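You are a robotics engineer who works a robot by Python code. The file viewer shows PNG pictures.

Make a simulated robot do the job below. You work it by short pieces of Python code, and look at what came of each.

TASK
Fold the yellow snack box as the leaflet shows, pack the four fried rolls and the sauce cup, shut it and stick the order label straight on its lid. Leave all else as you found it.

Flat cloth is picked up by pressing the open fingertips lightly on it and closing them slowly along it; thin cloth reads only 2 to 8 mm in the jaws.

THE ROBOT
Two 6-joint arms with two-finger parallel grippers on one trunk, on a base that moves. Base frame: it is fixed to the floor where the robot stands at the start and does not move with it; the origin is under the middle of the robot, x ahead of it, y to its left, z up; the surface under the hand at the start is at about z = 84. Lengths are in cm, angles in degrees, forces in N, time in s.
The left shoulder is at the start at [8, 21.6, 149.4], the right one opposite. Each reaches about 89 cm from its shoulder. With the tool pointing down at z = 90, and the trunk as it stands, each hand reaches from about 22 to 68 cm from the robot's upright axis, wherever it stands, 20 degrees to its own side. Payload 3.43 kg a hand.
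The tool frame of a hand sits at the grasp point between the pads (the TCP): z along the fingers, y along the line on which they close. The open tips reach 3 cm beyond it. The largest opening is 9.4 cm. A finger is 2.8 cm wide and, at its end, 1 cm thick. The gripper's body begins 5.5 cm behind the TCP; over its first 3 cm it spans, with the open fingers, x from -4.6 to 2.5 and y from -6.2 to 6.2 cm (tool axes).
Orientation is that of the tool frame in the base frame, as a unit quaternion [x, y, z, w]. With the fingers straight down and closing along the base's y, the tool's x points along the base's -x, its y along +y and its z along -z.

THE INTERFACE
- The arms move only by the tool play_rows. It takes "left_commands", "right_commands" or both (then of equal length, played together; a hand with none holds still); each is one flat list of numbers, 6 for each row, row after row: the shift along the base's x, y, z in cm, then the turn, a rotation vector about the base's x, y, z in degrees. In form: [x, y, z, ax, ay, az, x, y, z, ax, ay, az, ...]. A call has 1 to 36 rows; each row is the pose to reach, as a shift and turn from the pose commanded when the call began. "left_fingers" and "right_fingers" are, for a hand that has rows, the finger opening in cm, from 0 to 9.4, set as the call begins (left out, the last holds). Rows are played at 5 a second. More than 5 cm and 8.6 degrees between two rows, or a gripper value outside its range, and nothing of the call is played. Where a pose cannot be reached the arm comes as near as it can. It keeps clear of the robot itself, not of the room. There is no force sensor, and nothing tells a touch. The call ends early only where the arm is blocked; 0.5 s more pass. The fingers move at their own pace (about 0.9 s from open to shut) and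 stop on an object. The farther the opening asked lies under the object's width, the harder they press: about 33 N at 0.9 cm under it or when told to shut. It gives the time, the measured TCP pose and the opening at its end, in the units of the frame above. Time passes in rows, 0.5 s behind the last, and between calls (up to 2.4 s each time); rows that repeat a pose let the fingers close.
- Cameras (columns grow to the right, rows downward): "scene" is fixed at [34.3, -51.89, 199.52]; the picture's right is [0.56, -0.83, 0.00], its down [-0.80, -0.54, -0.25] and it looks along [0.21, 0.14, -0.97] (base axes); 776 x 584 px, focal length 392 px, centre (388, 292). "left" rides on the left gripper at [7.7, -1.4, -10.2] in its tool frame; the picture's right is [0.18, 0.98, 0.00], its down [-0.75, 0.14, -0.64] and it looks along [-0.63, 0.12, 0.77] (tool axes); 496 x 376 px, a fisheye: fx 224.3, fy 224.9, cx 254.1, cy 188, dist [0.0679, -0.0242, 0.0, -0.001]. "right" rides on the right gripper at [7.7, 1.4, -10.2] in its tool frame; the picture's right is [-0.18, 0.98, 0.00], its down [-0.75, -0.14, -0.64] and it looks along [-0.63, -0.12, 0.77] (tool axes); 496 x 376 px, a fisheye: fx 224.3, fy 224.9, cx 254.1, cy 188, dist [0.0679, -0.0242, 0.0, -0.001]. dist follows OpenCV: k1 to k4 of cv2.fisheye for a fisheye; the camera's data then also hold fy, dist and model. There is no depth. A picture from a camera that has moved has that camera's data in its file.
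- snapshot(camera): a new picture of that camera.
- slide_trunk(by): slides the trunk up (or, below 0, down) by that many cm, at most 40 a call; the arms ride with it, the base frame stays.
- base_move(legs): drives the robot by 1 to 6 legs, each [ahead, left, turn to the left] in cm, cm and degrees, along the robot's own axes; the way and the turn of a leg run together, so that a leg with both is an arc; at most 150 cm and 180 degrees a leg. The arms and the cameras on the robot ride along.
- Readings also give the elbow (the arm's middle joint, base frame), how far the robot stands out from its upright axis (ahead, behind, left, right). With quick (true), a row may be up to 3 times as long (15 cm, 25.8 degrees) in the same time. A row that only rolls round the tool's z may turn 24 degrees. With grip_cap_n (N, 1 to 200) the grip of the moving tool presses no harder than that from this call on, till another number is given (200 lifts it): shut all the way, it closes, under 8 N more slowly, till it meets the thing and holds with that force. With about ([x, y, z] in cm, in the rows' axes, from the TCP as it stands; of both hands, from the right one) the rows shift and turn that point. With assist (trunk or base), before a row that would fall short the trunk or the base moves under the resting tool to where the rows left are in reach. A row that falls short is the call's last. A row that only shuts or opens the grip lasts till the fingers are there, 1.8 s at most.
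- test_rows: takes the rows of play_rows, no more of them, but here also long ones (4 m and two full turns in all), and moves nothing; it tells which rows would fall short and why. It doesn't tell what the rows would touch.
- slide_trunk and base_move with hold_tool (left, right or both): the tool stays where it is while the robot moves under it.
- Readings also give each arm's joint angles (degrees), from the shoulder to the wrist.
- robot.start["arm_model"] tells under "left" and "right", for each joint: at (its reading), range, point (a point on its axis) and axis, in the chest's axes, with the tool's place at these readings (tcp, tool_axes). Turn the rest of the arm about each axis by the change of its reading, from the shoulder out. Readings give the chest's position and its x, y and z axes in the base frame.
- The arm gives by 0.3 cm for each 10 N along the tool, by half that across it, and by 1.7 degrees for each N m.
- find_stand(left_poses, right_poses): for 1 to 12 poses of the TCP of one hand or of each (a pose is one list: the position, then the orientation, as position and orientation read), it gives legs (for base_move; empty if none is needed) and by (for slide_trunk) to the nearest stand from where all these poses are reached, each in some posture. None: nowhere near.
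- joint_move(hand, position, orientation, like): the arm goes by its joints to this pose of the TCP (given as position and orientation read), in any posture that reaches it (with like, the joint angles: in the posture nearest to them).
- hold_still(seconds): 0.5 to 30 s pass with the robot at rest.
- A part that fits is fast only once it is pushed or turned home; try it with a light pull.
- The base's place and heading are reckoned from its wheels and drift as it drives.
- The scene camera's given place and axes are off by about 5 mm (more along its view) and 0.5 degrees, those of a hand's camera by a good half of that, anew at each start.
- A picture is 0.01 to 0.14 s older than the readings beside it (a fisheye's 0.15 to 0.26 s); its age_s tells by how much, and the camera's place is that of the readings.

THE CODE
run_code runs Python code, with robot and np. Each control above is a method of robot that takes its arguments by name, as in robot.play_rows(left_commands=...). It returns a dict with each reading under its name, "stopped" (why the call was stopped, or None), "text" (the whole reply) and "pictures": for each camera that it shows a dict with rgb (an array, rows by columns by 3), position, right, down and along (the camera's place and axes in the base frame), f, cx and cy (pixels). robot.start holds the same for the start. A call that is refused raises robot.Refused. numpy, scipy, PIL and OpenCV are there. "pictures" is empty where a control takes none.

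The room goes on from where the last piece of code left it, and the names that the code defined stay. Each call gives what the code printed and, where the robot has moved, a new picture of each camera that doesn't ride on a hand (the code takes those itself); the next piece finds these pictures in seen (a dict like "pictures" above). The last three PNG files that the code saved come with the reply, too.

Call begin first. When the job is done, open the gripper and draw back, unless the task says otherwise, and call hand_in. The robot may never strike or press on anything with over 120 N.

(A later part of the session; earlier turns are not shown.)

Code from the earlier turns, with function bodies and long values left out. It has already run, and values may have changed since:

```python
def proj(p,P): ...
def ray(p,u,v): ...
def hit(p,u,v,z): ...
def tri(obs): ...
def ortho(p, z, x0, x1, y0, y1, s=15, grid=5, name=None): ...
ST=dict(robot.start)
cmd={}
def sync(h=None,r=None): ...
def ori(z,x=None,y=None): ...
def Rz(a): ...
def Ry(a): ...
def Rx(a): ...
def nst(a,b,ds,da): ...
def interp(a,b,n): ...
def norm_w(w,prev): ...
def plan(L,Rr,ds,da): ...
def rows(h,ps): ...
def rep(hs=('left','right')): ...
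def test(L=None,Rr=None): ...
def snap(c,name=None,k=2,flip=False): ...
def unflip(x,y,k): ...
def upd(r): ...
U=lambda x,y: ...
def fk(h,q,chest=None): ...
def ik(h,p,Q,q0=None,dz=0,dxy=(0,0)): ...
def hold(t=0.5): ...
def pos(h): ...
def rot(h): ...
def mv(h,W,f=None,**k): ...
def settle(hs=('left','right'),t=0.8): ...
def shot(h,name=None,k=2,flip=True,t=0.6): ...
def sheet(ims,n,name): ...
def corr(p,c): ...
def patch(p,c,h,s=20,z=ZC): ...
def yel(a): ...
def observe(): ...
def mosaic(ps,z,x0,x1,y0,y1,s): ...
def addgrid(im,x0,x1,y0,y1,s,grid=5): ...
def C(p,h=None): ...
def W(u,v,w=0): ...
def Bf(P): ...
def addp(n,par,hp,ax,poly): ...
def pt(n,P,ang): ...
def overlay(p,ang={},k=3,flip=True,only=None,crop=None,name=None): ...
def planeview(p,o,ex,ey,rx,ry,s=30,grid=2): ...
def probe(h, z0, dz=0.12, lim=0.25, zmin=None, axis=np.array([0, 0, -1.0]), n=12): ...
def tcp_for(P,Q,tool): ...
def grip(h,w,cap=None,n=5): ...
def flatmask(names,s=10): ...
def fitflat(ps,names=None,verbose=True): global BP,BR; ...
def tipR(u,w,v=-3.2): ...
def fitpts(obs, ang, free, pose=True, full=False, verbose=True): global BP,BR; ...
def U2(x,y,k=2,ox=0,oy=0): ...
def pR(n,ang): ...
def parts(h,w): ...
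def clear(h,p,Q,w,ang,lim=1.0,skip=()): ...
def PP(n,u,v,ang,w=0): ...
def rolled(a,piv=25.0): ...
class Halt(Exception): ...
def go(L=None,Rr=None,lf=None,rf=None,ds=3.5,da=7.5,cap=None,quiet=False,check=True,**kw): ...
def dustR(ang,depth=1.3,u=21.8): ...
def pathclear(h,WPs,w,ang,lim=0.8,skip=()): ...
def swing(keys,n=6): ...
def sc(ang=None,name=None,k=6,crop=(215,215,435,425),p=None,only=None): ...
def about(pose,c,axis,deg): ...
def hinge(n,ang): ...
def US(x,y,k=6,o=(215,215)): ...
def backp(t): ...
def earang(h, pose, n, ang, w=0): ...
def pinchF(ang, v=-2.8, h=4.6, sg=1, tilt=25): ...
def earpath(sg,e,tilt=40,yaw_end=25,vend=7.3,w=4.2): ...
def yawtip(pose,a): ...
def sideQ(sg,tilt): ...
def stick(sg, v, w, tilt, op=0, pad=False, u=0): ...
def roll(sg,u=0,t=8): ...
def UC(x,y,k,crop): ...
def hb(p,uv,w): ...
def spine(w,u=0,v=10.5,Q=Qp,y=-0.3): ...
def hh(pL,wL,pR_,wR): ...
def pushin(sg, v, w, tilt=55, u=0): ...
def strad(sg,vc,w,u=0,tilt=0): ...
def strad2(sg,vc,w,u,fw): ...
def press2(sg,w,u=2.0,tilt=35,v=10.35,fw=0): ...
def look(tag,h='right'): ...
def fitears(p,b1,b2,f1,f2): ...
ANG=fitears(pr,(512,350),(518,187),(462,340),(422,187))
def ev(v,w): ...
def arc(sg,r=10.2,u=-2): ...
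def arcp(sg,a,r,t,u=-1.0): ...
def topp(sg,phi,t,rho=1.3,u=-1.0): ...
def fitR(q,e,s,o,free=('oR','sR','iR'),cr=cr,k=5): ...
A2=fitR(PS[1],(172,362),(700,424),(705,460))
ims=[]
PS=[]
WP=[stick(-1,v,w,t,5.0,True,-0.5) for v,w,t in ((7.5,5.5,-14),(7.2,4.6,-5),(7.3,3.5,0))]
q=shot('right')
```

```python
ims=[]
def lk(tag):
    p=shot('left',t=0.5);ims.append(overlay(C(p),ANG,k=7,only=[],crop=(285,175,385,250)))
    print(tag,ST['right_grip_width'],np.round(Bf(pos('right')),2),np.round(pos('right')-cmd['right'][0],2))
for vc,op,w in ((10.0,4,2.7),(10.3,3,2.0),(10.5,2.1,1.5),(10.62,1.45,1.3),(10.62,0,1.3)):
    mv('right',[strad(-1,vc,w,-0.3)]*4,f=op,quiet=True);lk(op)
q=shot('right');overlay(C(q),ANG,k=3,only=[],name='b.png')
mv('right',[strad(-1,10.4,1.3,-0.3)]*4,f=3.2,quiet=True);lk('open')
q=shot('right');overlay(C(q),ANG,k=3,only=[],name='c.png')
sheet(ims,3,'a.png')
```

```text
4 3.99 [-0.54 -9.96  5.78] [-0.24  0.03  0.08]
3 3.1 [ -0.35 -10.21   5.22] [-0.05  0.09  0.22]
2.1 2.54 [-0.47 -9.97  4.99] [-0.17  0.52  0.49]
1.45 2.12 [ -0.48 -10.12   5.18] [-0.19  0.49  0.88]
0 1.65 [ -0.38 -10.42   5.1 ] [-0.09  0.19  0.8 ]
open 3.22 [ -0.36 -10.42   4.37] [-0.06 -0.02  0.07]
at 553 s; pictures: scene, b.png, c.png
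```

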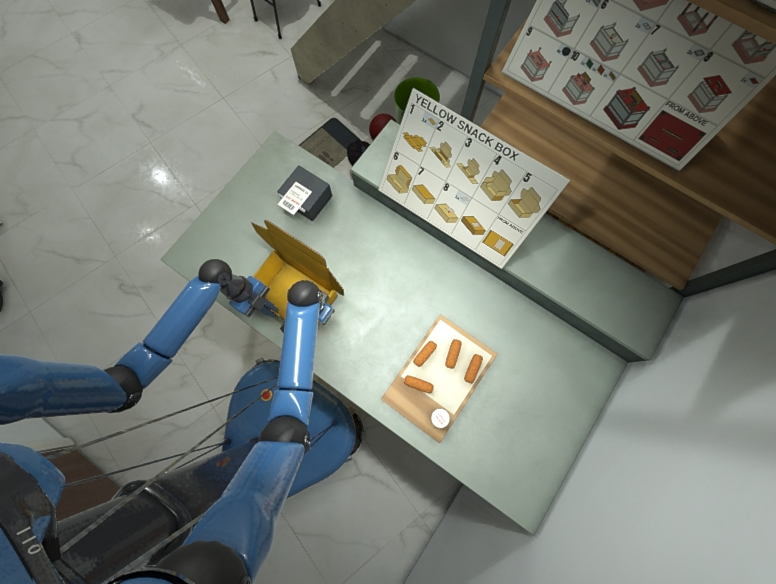

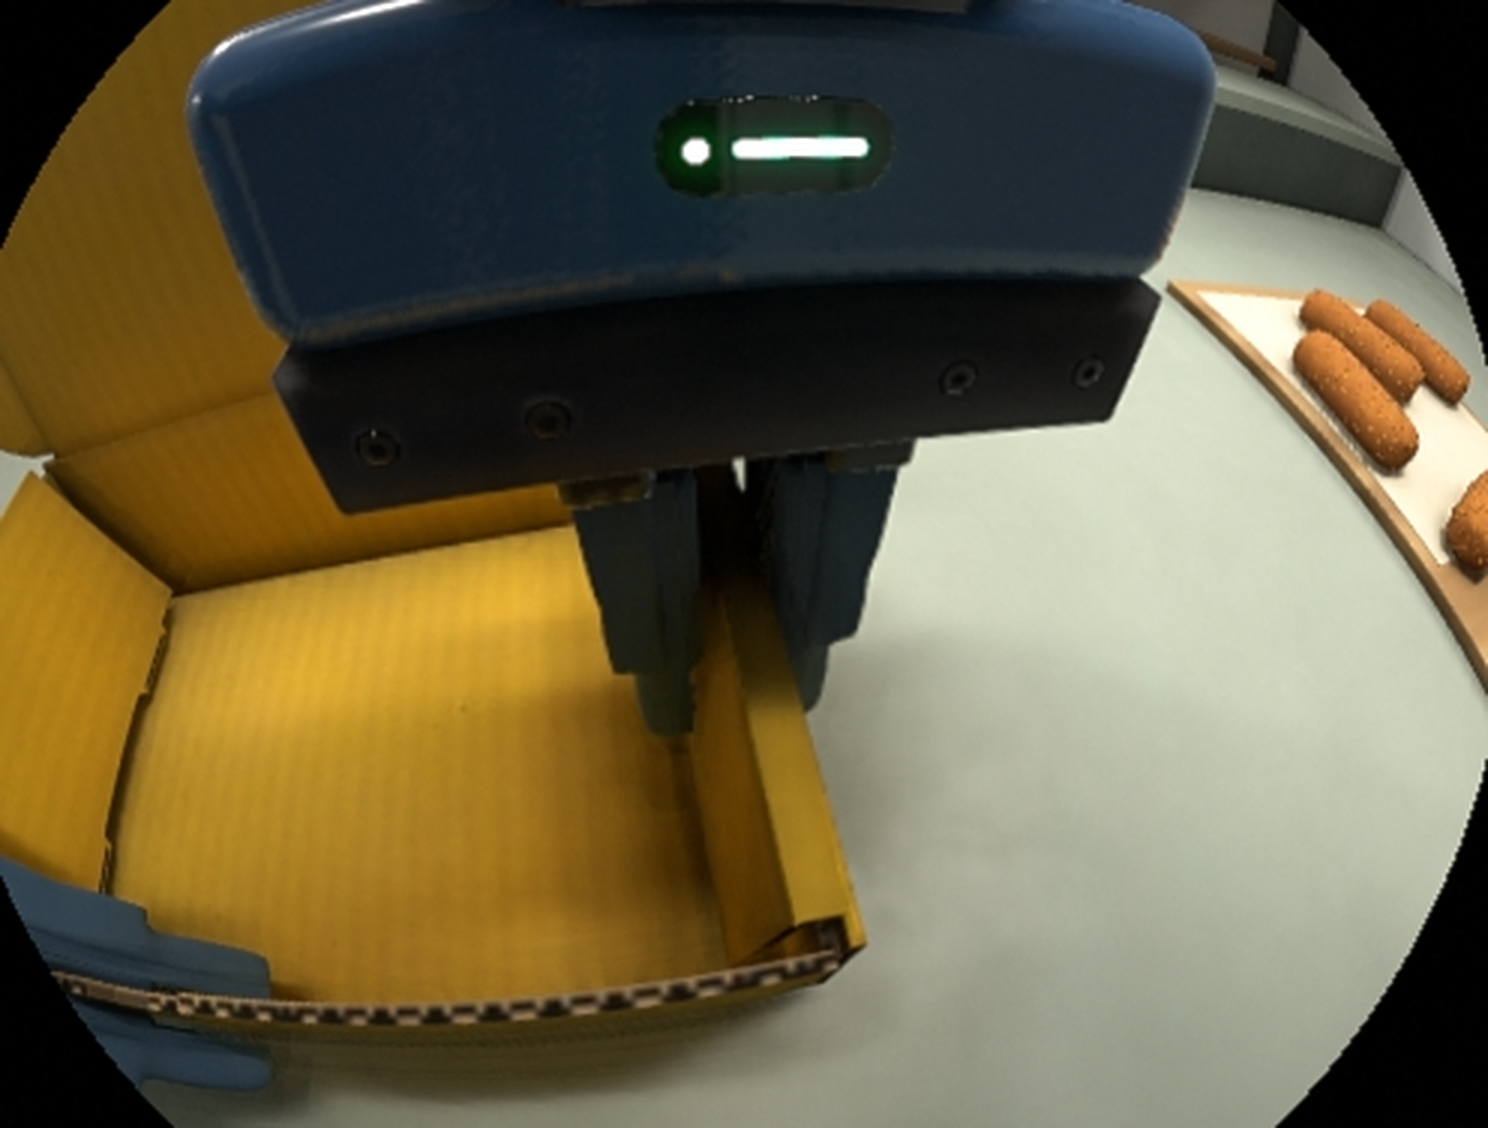

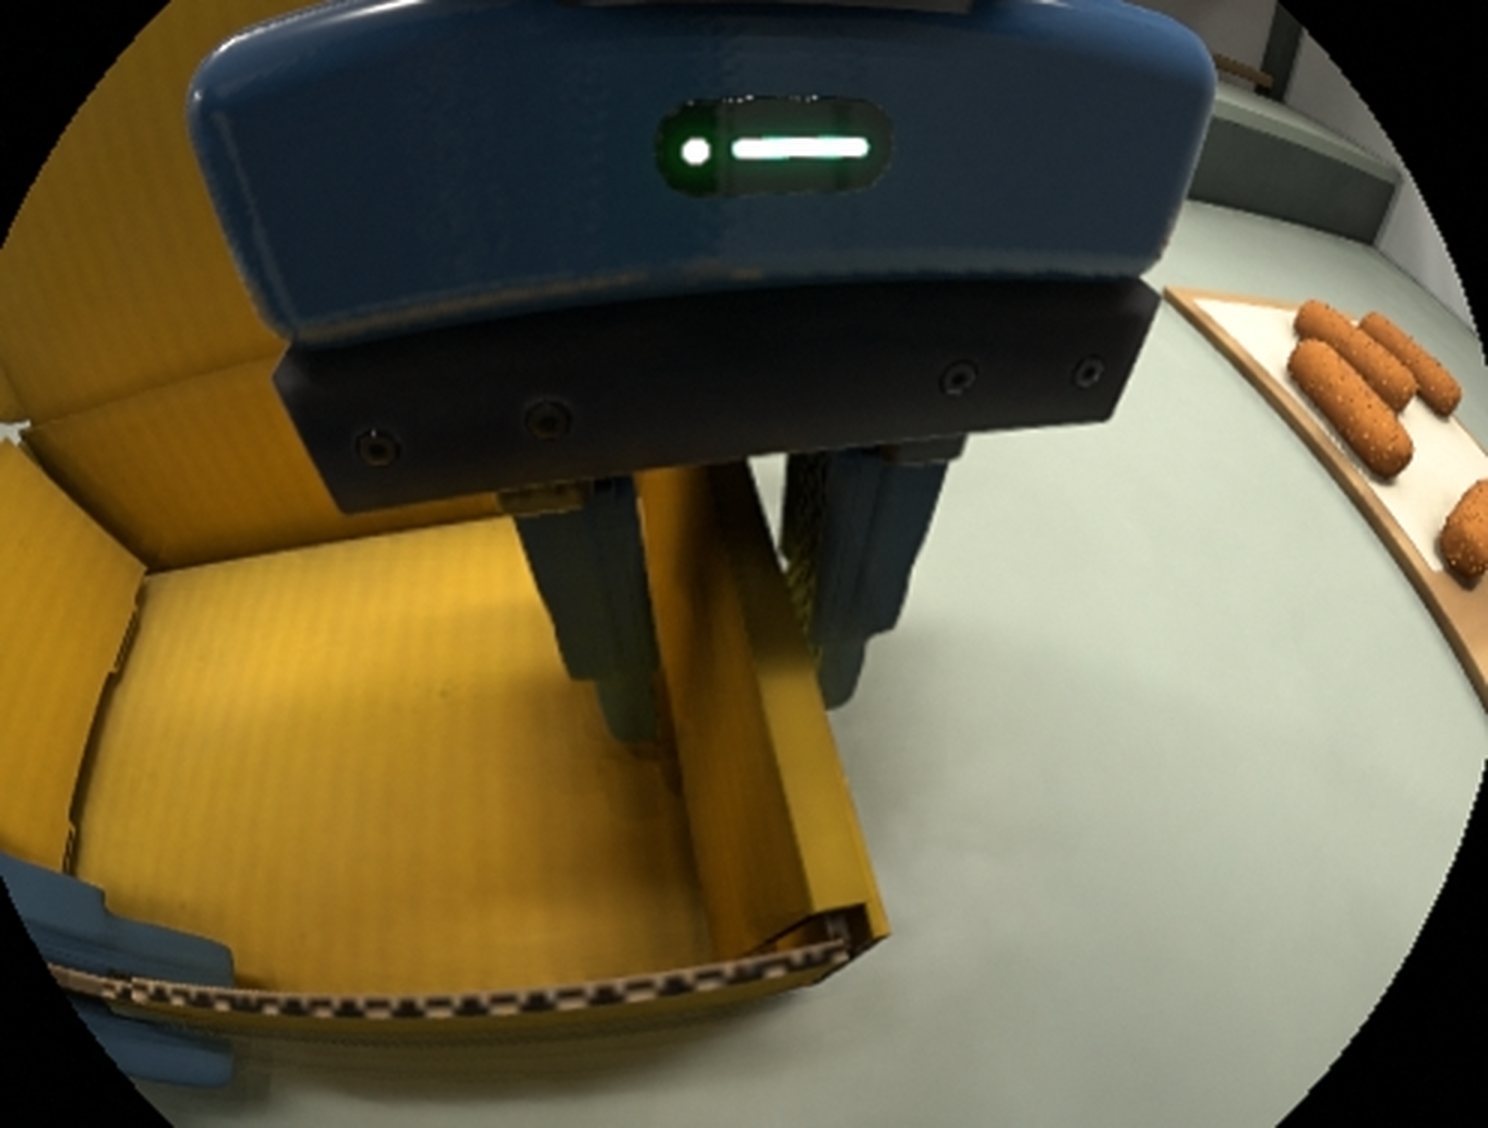

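```python
ims=[]
mv('right',[strad(-1,10.5,0.8,-0.3)],quiet=True)
for vc,op,w in ((10.6,2.0,0.8),(10.62,1.4,0.9),(10.62,0,1.0)):
    mv('right',[strad(-1,vc,w,-0.3)]*4,f=op,quiet=True);lk(op)
q=shot('right');b=overlay(C(q),ANG,k=5,only=[],crop=(190,30,330,190))
mv('right',[strad(-1,10.4,1.0,-0.3)]*4,f=3.2,quiet=True);lk('open')
q=shot('right');c=overlay(C(q),ANG,k=5,only=[],crop=(190,30,330,190))
sheet(ims,2,'a1.png');sheet([b,c],2,'b1.png')
```

```text
2.0 2.11 [ -0.59 -10.43   4.03] [-0.3   0.16  0.23]
1.4 1.66 [ -0.56 -10.61   3.92] [-0.26  0.    0.02]
0 1.31 [ -0.5  -10.59   4.05] [-0.2   0.02  0.05]
open 3.19 [ -0.38 -10.43   4.12] [-0.08 -0.04  0.12]
at 561 s; pictures: scene, a1.png, b1.png
```

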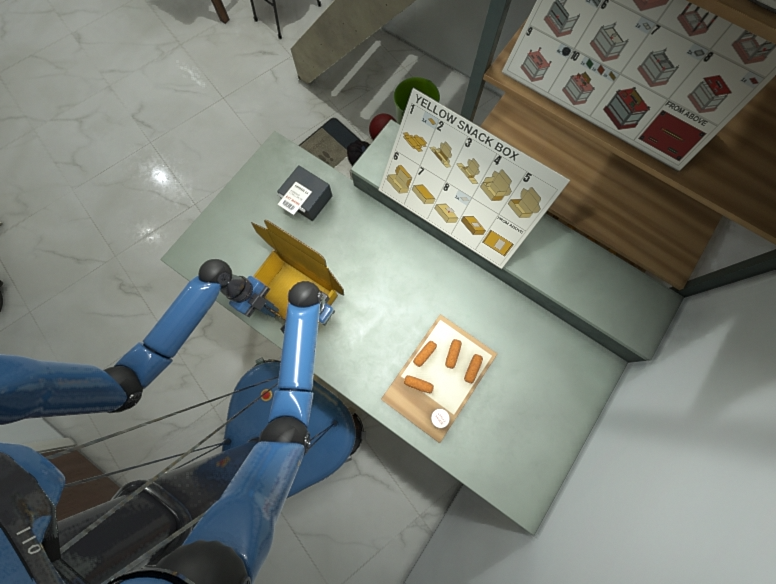

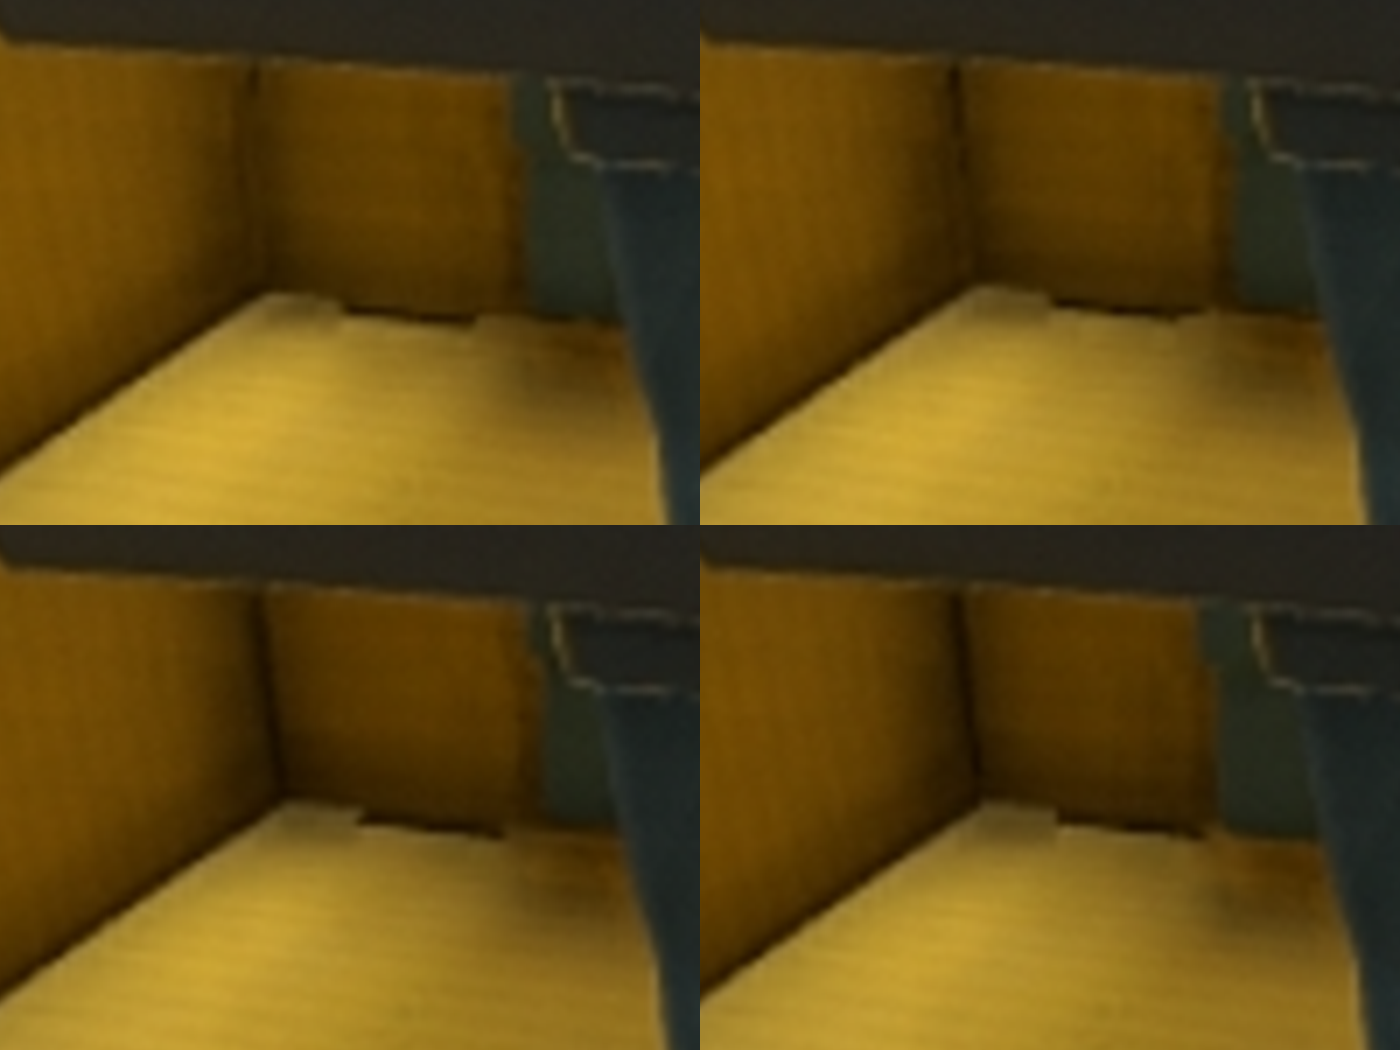

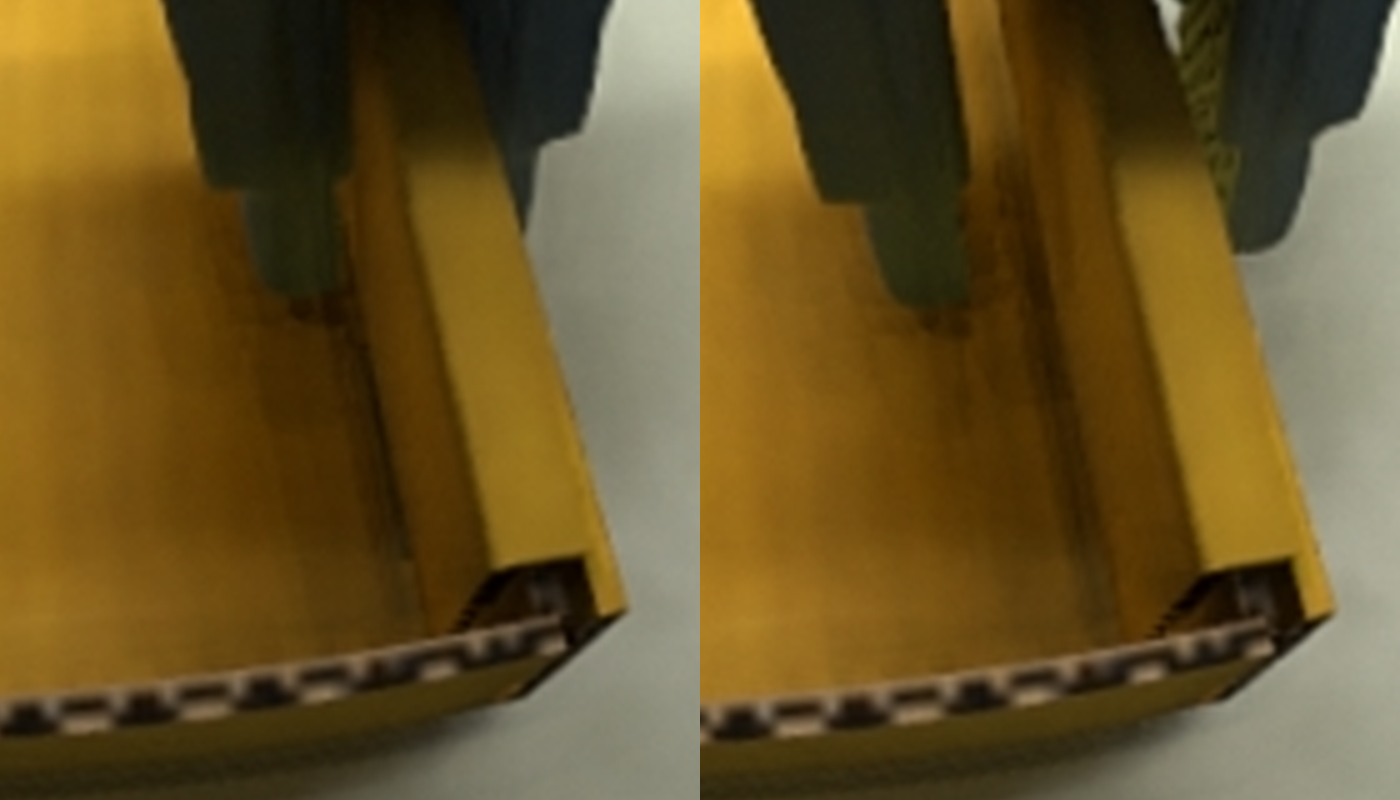

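```python
ANG.update(oR=90,sR=90,iR=90,sL=73,iL=94)
mv('right',[strad(-1,10.4,9.5,-0.3),press2(1,13,-1.0,25,-6)],quiet=True)
mv('left',[cmd['left'][0]+[0,0,0.35]],quiet=True)
grip('left',3.0)
mv('left',[(cmd['left'][0]+cmd['left'][1].apply([0,0,-7]),cmd['left'][1]),strad2(1,8.5,11,-1.0,0)],quiet=True)
pl=shot('left','l.png',k=3);pr=shot('right','r.png',k=3)
rep()
```

```text
left width 3.02 t 566.6 
left p [40.9  -5.51 98.2 ] err [ 0.03 -0.11  0.09] aerr [ 0.1 -0.2  0.4] w 3.02 j [-2.3, 2.6, 0.0, 105.3, -0.1, -107.7, 3.2]
right p [ 40.87 -20.79 100.09] err [-0.17 -0.07  0.05] aerr [ 0.1 -0.1  0.1] w 3.19 j [-25.6, 9.0, 0.0, 97.4, 22.6, -94.6, -60.7]
at 571 s; pictures: scene, l.png, r.png
```

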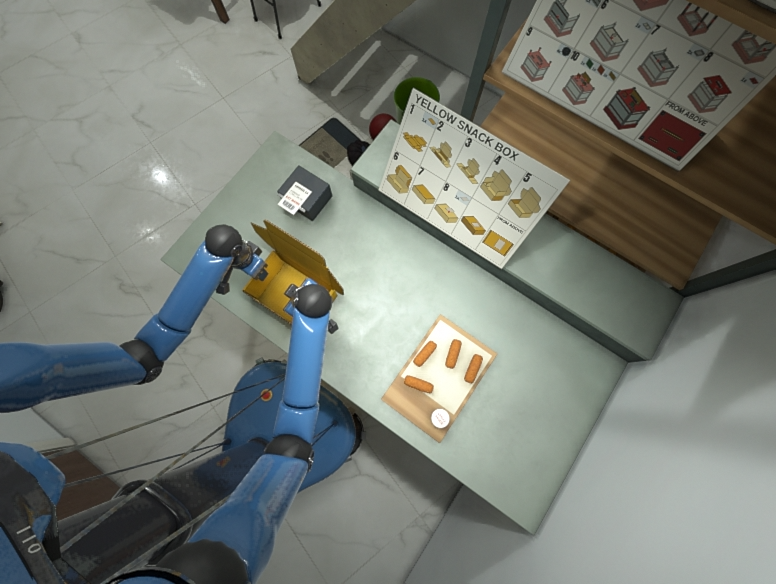

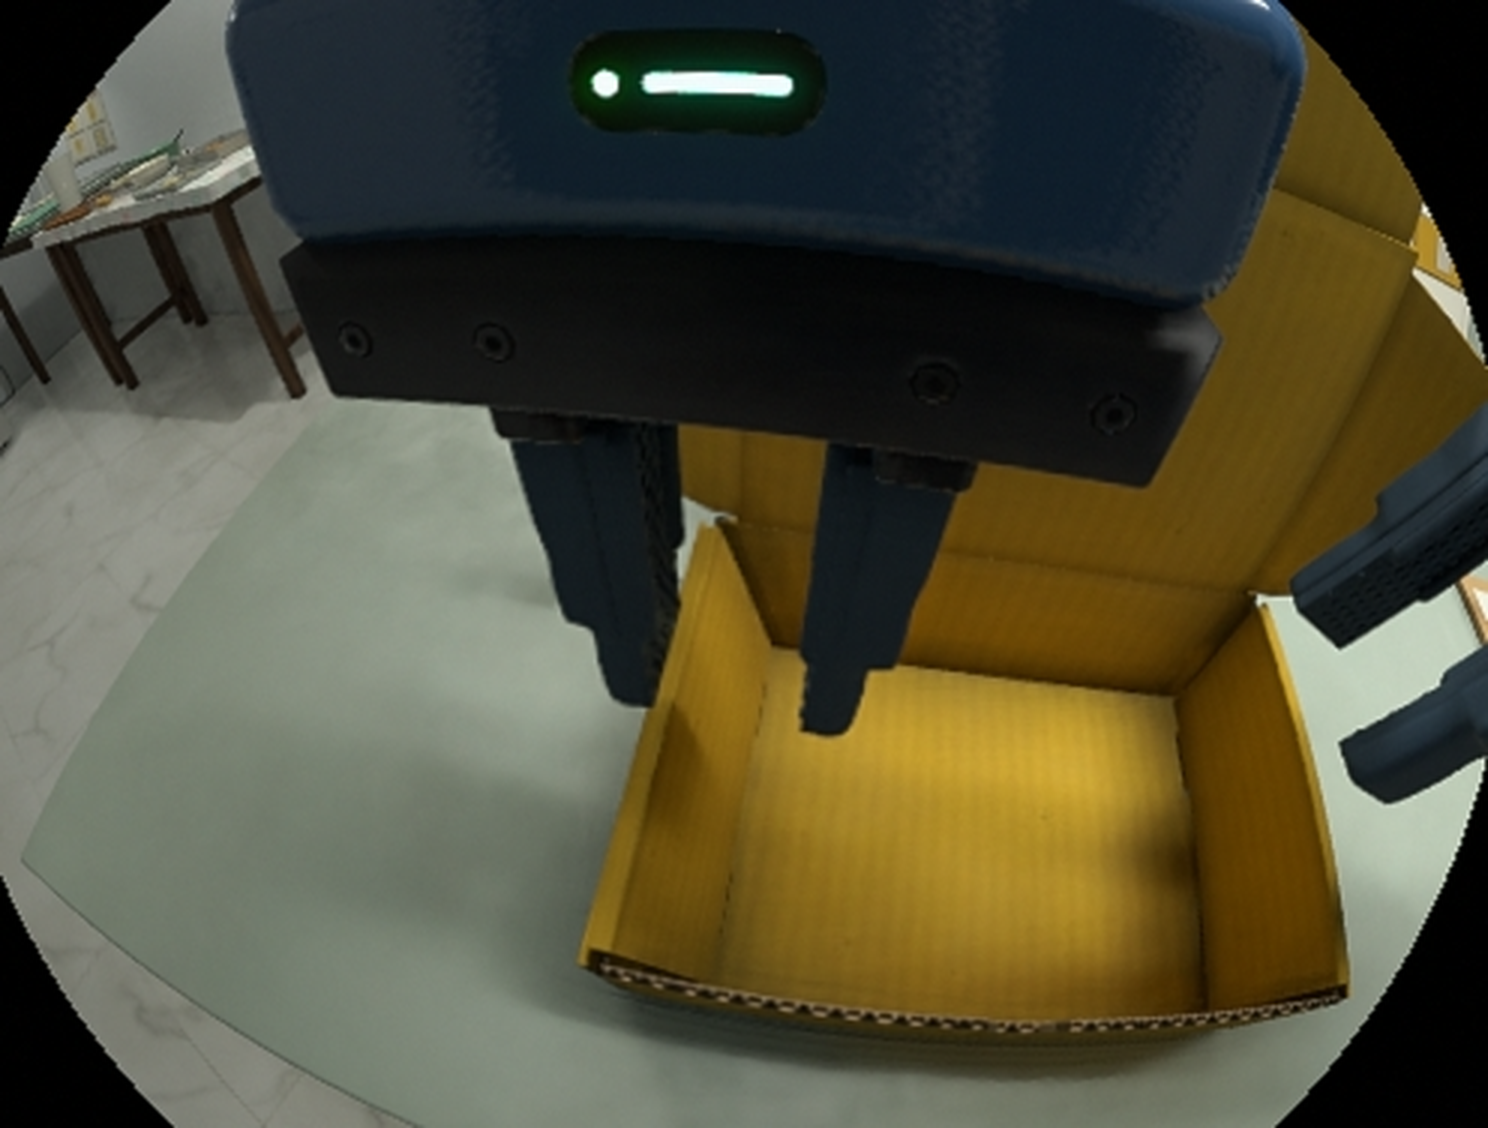

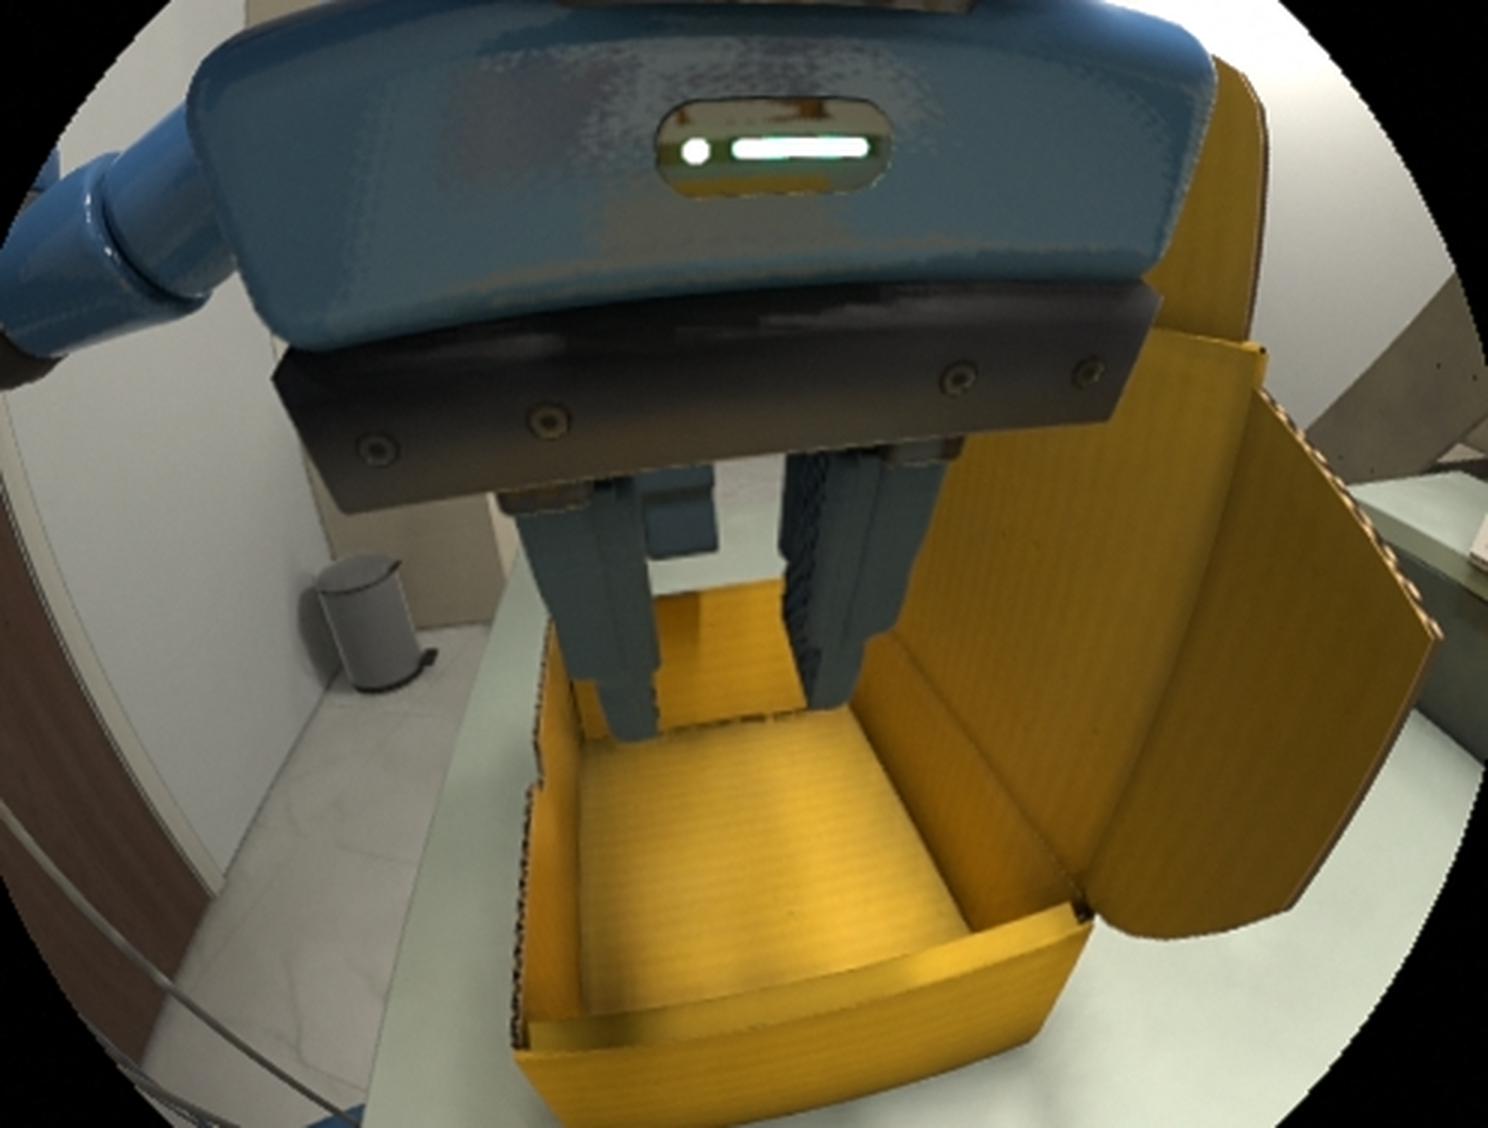

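```python
L_=C(pl);R_=C(pr)
overlay(L_,ANG,k=6,only=[],crop=(220,30,320,220),name='a.png')
obs=[(L_,'oL',(-7.25,17.85),U2(583,963,3)),(L_,'iL',(6.85,18.55),U2(717,527,3)),(L_,'iL',(6.6,25.05),U2(772,645,3)),
(L_,'F',(-13.95,10.55),U2(597,967,3)),(L_,'F',(-13.95,-10.55),U2(1343,994,3)),(L_,'base',(7.15,-10.4),U2(1172,695,3)),(L_,'B',(14.1,-10.55),U2(1253,594,3)),
(R_,'oR',(-7.25,-17.85),U2(514,1050,3)),(R_,'oR',(7.25,-17.85),U2(1091,922,3)),(R_,'oR',(7.25,-10.95),U2(1032,1040,3)),(R_,'lid',(28,-9.8),U2(1266,349,3)),(R_,'dR',(25.6,-15.65),U2(1440,637,3)),(R_,'dR',(20.2,-15.65),U2(1292,908,3)),
(R_,'iL',(2.4,25.05),U2(770,712,3))]
A2=fitpts(obs,ANG,['sL','iL','F','B','lid','dR'])
print(Bf(pt('iL',[0,25.05,0],A2)))
overlay(L_,A2,k=3,name='b.png');overlay(R_,A2,k=3,name='c.png')
```

```text
fit {'sL': np.float64(48.9), 'iL': np.float64(111.2), 'F': np.float64(89.7), 'B': np.float64(79.8), 'lid': np.float64(7.9), 'dR': np.float64(17.8)} [ 41.97 -13.93  84.11] [ 0.33  0.   -0.  ] res [0.8 1.2 0.5 1.4 3.6 3.1 1.8 1.2 0.5 0.4 2.2 4.7 0.4 2.8]
[2.03786561e-15 8.20169948e+00 1.23245211e+00]
at 571 s; pictures: a.png, b.png, c.png
```

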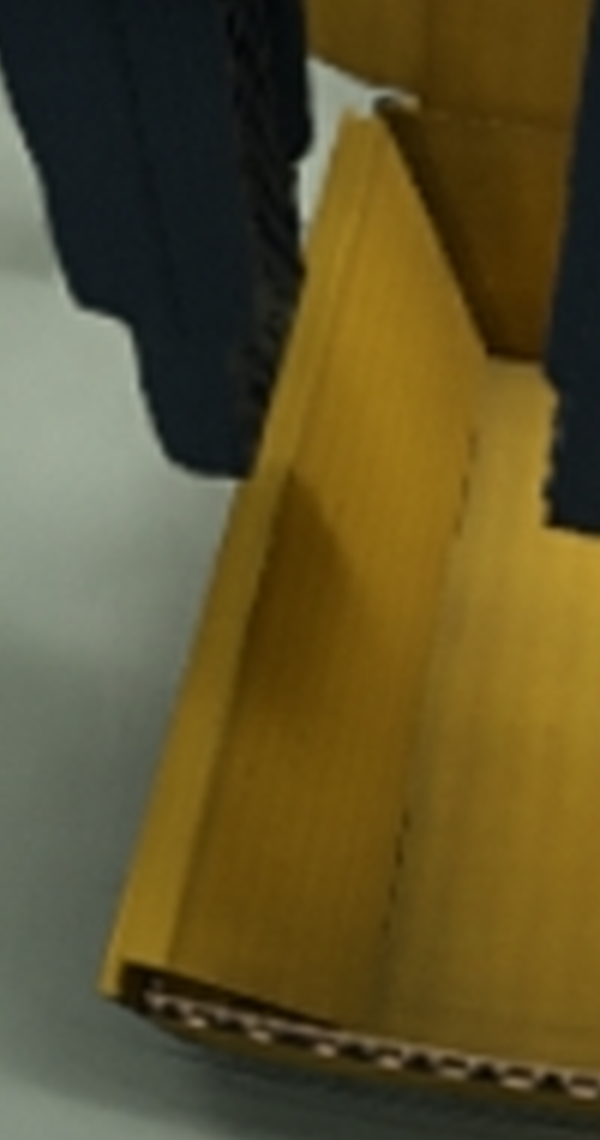

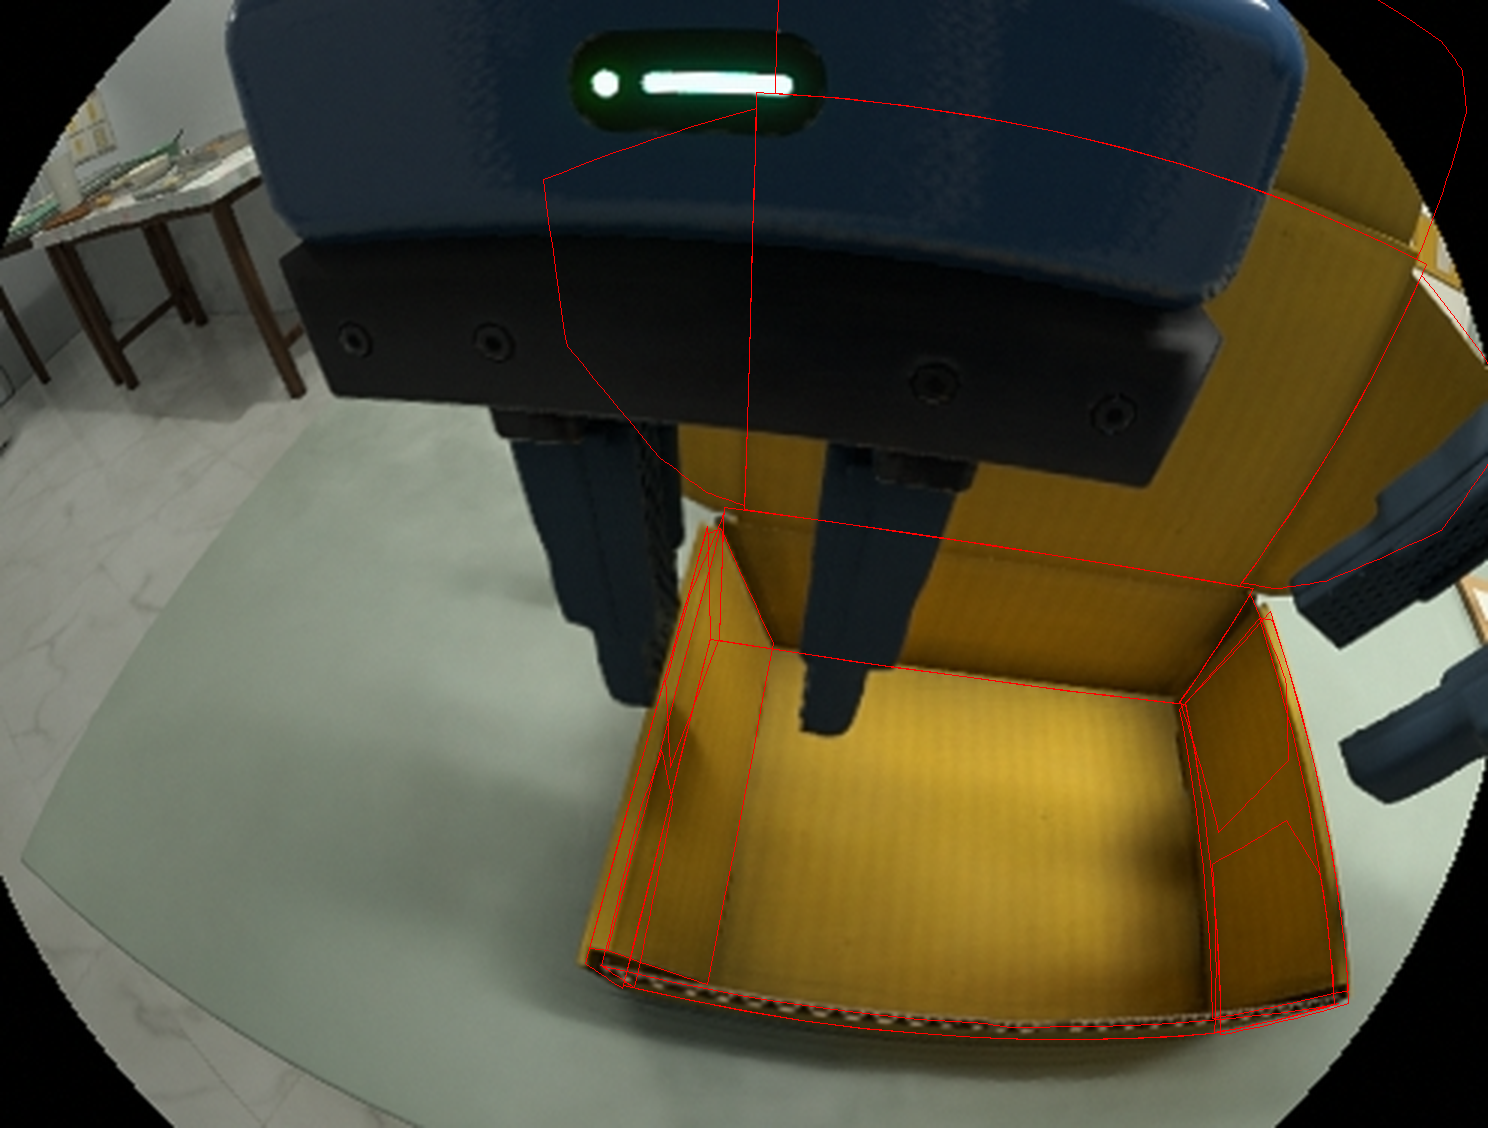

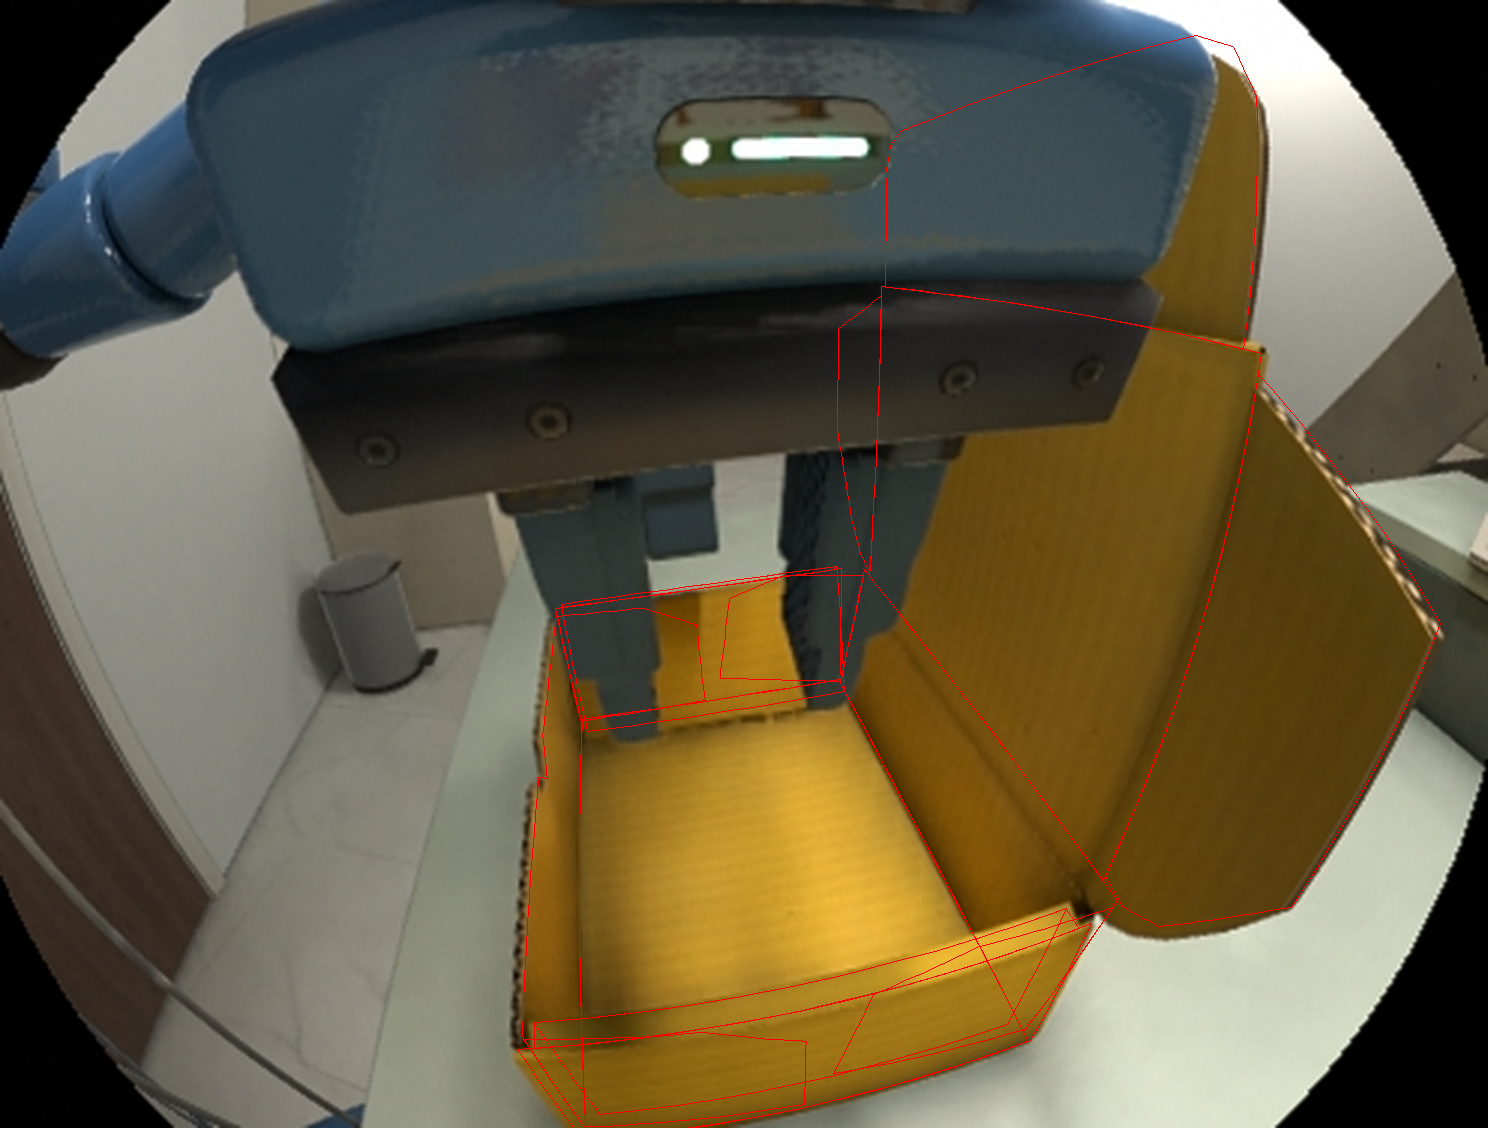

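```python
ANG=dict(A2,B=88,lid=-1,sL=62,iL=96,oL=90,dR=16)
Lp=strad2(1,10.62,2.2,-1.8,33);Rp=press2(1,6.0,2,34,10.3)
print(hh(Lp,1.4,Rp,0),clear('right',*Rp,0,dict(ANG,sL=90,iL=90),1.0))
mv('left',[strad(1,9.5,9.5,-0.5)],f=5.4,quiet=True)
mv('left',[strad(1,9.5,2.4,-0.5),strad2(1,9.5,2.2,-1.8,33)],ds=2,quiet=True)
for vc,w in ((10.1,3.6),(10.5,2.2),(10.62,1.45)):
    mv('left',[strad2(1,vc,2.2,-1.8,33)]*4,f=w,quiet=True)
rep()
test(None,[press2(1,12,1.0,34,3),press2(1,10,1.8,34,8),press2(1,8.3,1.8,34,10.3),press2(1,5.5,1.8,34,10.3)])
```

```text
(np.float64(1.3), 'lump/body') ['body/lid 0.5', 'tip+/eBL 0.3', 'tip-/eBL -0.1', 'tip+/oL -0.5', 'tip-/oL -0.5', 'tip+/sL -0.5', 'tip-/sL -0.5', 'tip+/iL -0.5', 'tip-/iL -0.5']
left p [38.62 -3.47 88.78] err [ 0.14 -0.14 -0.05] aerr [-0.3 -0.1  0.3] w 1.42 j [1.5, -18.5, 0.0, 102.6, 0.9, -51.0, -1.1]
right p [ 40.98 -20.78 100.15] err [-0.06 -0.06  0.11] aerr [ 0.1 -0.2 -0.2] w 3.19 j [-25.6, 9.0, 0.0, 97.4, 22.6, -94.6, -60.7]
every row is in reach
at 577 s; pictures: scene
```

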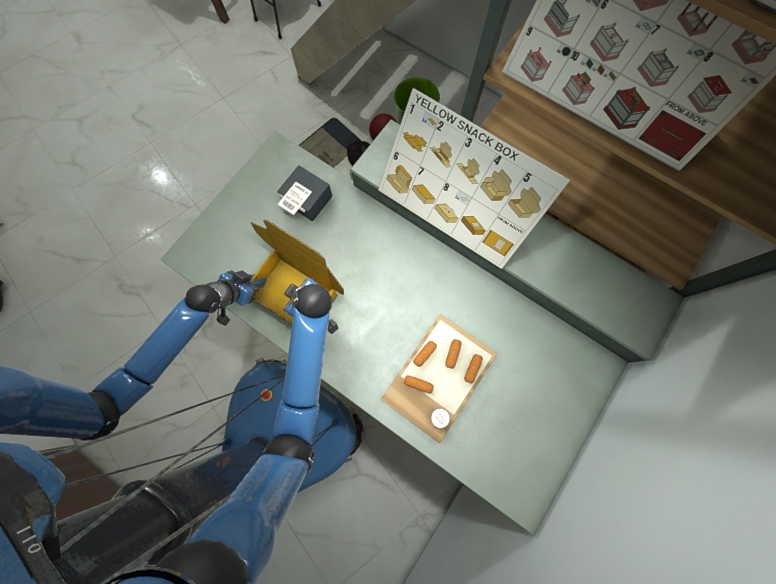

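```python
ims=[]
mv('right',[press2(1,12,1.0,36,3),press2(1,10,1.7,37,8),press2(1,8.3,1.7,37,10.3),press2(1,7.5,1.7,37,10.3)],f=0,quiet=True)
look('before')
probe('right',0,0.25,1.3,n=10);look('pressed')
sheet(ims,2,'a.png')
```

```text
before Rtip [ 1.76 10.36  7.63] lag [0.05 0.06 0.13] Lw 1.42
  cmd [43.62 -5.03 94.06] at [43.64 -5.04 94.19] lag 0.0
  cmd [43.62 -5.03 93.81] at [43.55 -5.07 94.06] lag 0.12
  cmd [43.62 -5.03 93.56] at [43.54 -5.08 94.01] lag 0.32
  cmd [43.62 -5.03 93.31] at [43.52 -5.04 94.03] lag 0.59
  cmd [43.62 -5.03 93.06] at [43.52 -5.04 94.01] lag 0.82
  cmd [43.62 -5.03 92.81] at [43.52 -5.05 94.  ] lag 1.06
  cmd [43.62 -5.03 92.56] at [43.53 -5.05 93.99] lag 1.3
  cmd [43.62 -5.03 92.31] at [43.53 -5.05 93.98] lag 1.54
pressed Rtip [ 1.62 10.31  7.19] lag [-0.09 -0.03  1.67] Lw 1.48
at 584 s; pictures: scene, a.png
```

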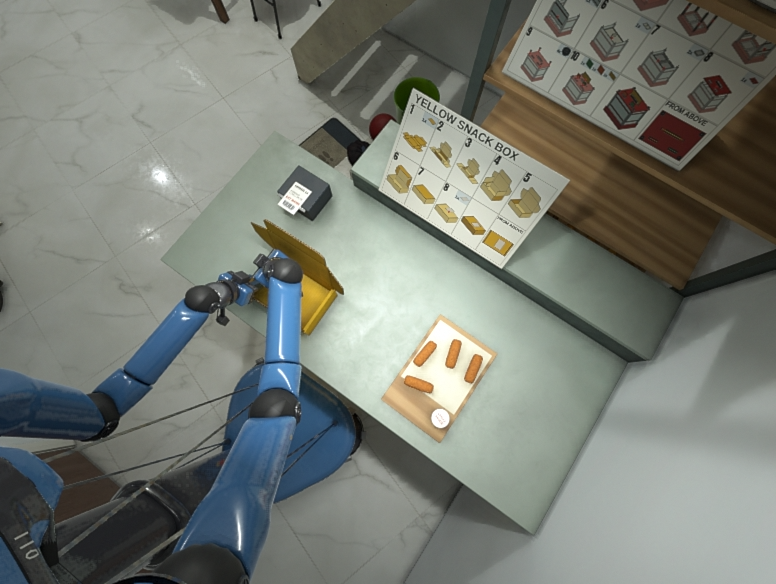

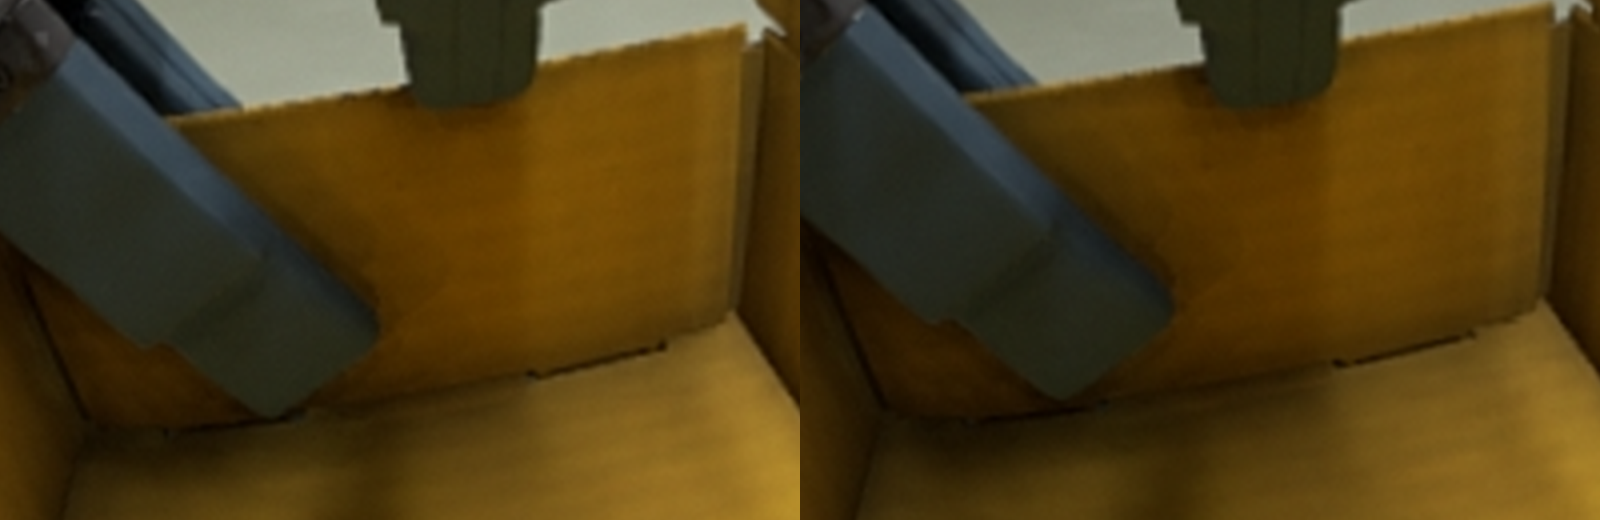

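```python
ims=[]
mv('right',[press2(1,6.85,1.7,37,10.3)],ds=0.5,quiet=True);look('eased')
grip('left',0);look('squeezed')
mv('right',[press2(1,5.8,1.7,37,10.3)],ds=0.3,quiet=True);look('pressed')
grip('left',1.5);look('1.5')
sheet(ims,2,'a.png');rep()
```

```text
eased Rtip [ 1.64 10.28  7.24] lag [-0.07 -0.02  0.39] Lw 1.43
left width 1.3 t 586.5 
squeezed Rtip [ 1.64 10.27  7.23] lag [-0.07 -0.03  0.38] Lw 1.3
pressed Rtip [ 1.67 10.39  7.02] lag [-0.02  0.04  1.19] Lw 1.3
left width 1.52 t 589.7 
1.5 Rtip [ 1.56 10.21  6.74] lag [-0.14 -0.13  0.92] Lw 1.52
left p [38.49 -3.38 88.94] err [ 0.01 -0.05  0.11] aerr [-0.4 -0.1  0.4] w 1.52 j [1.7, -18.4, 0.0, 102.6, 1.2, -51.3, -1.3]
right p [43.48 -5.16 93.53] err [-0.14 -0.13  0.92] aerr [ 0.8 -0.1 -0. ] w 0.0 j [-36.8, 24.2, 0.0, 59.5, 33.4, -63.3, -63.3]
at 590 s; pictures: scene, a.png
```

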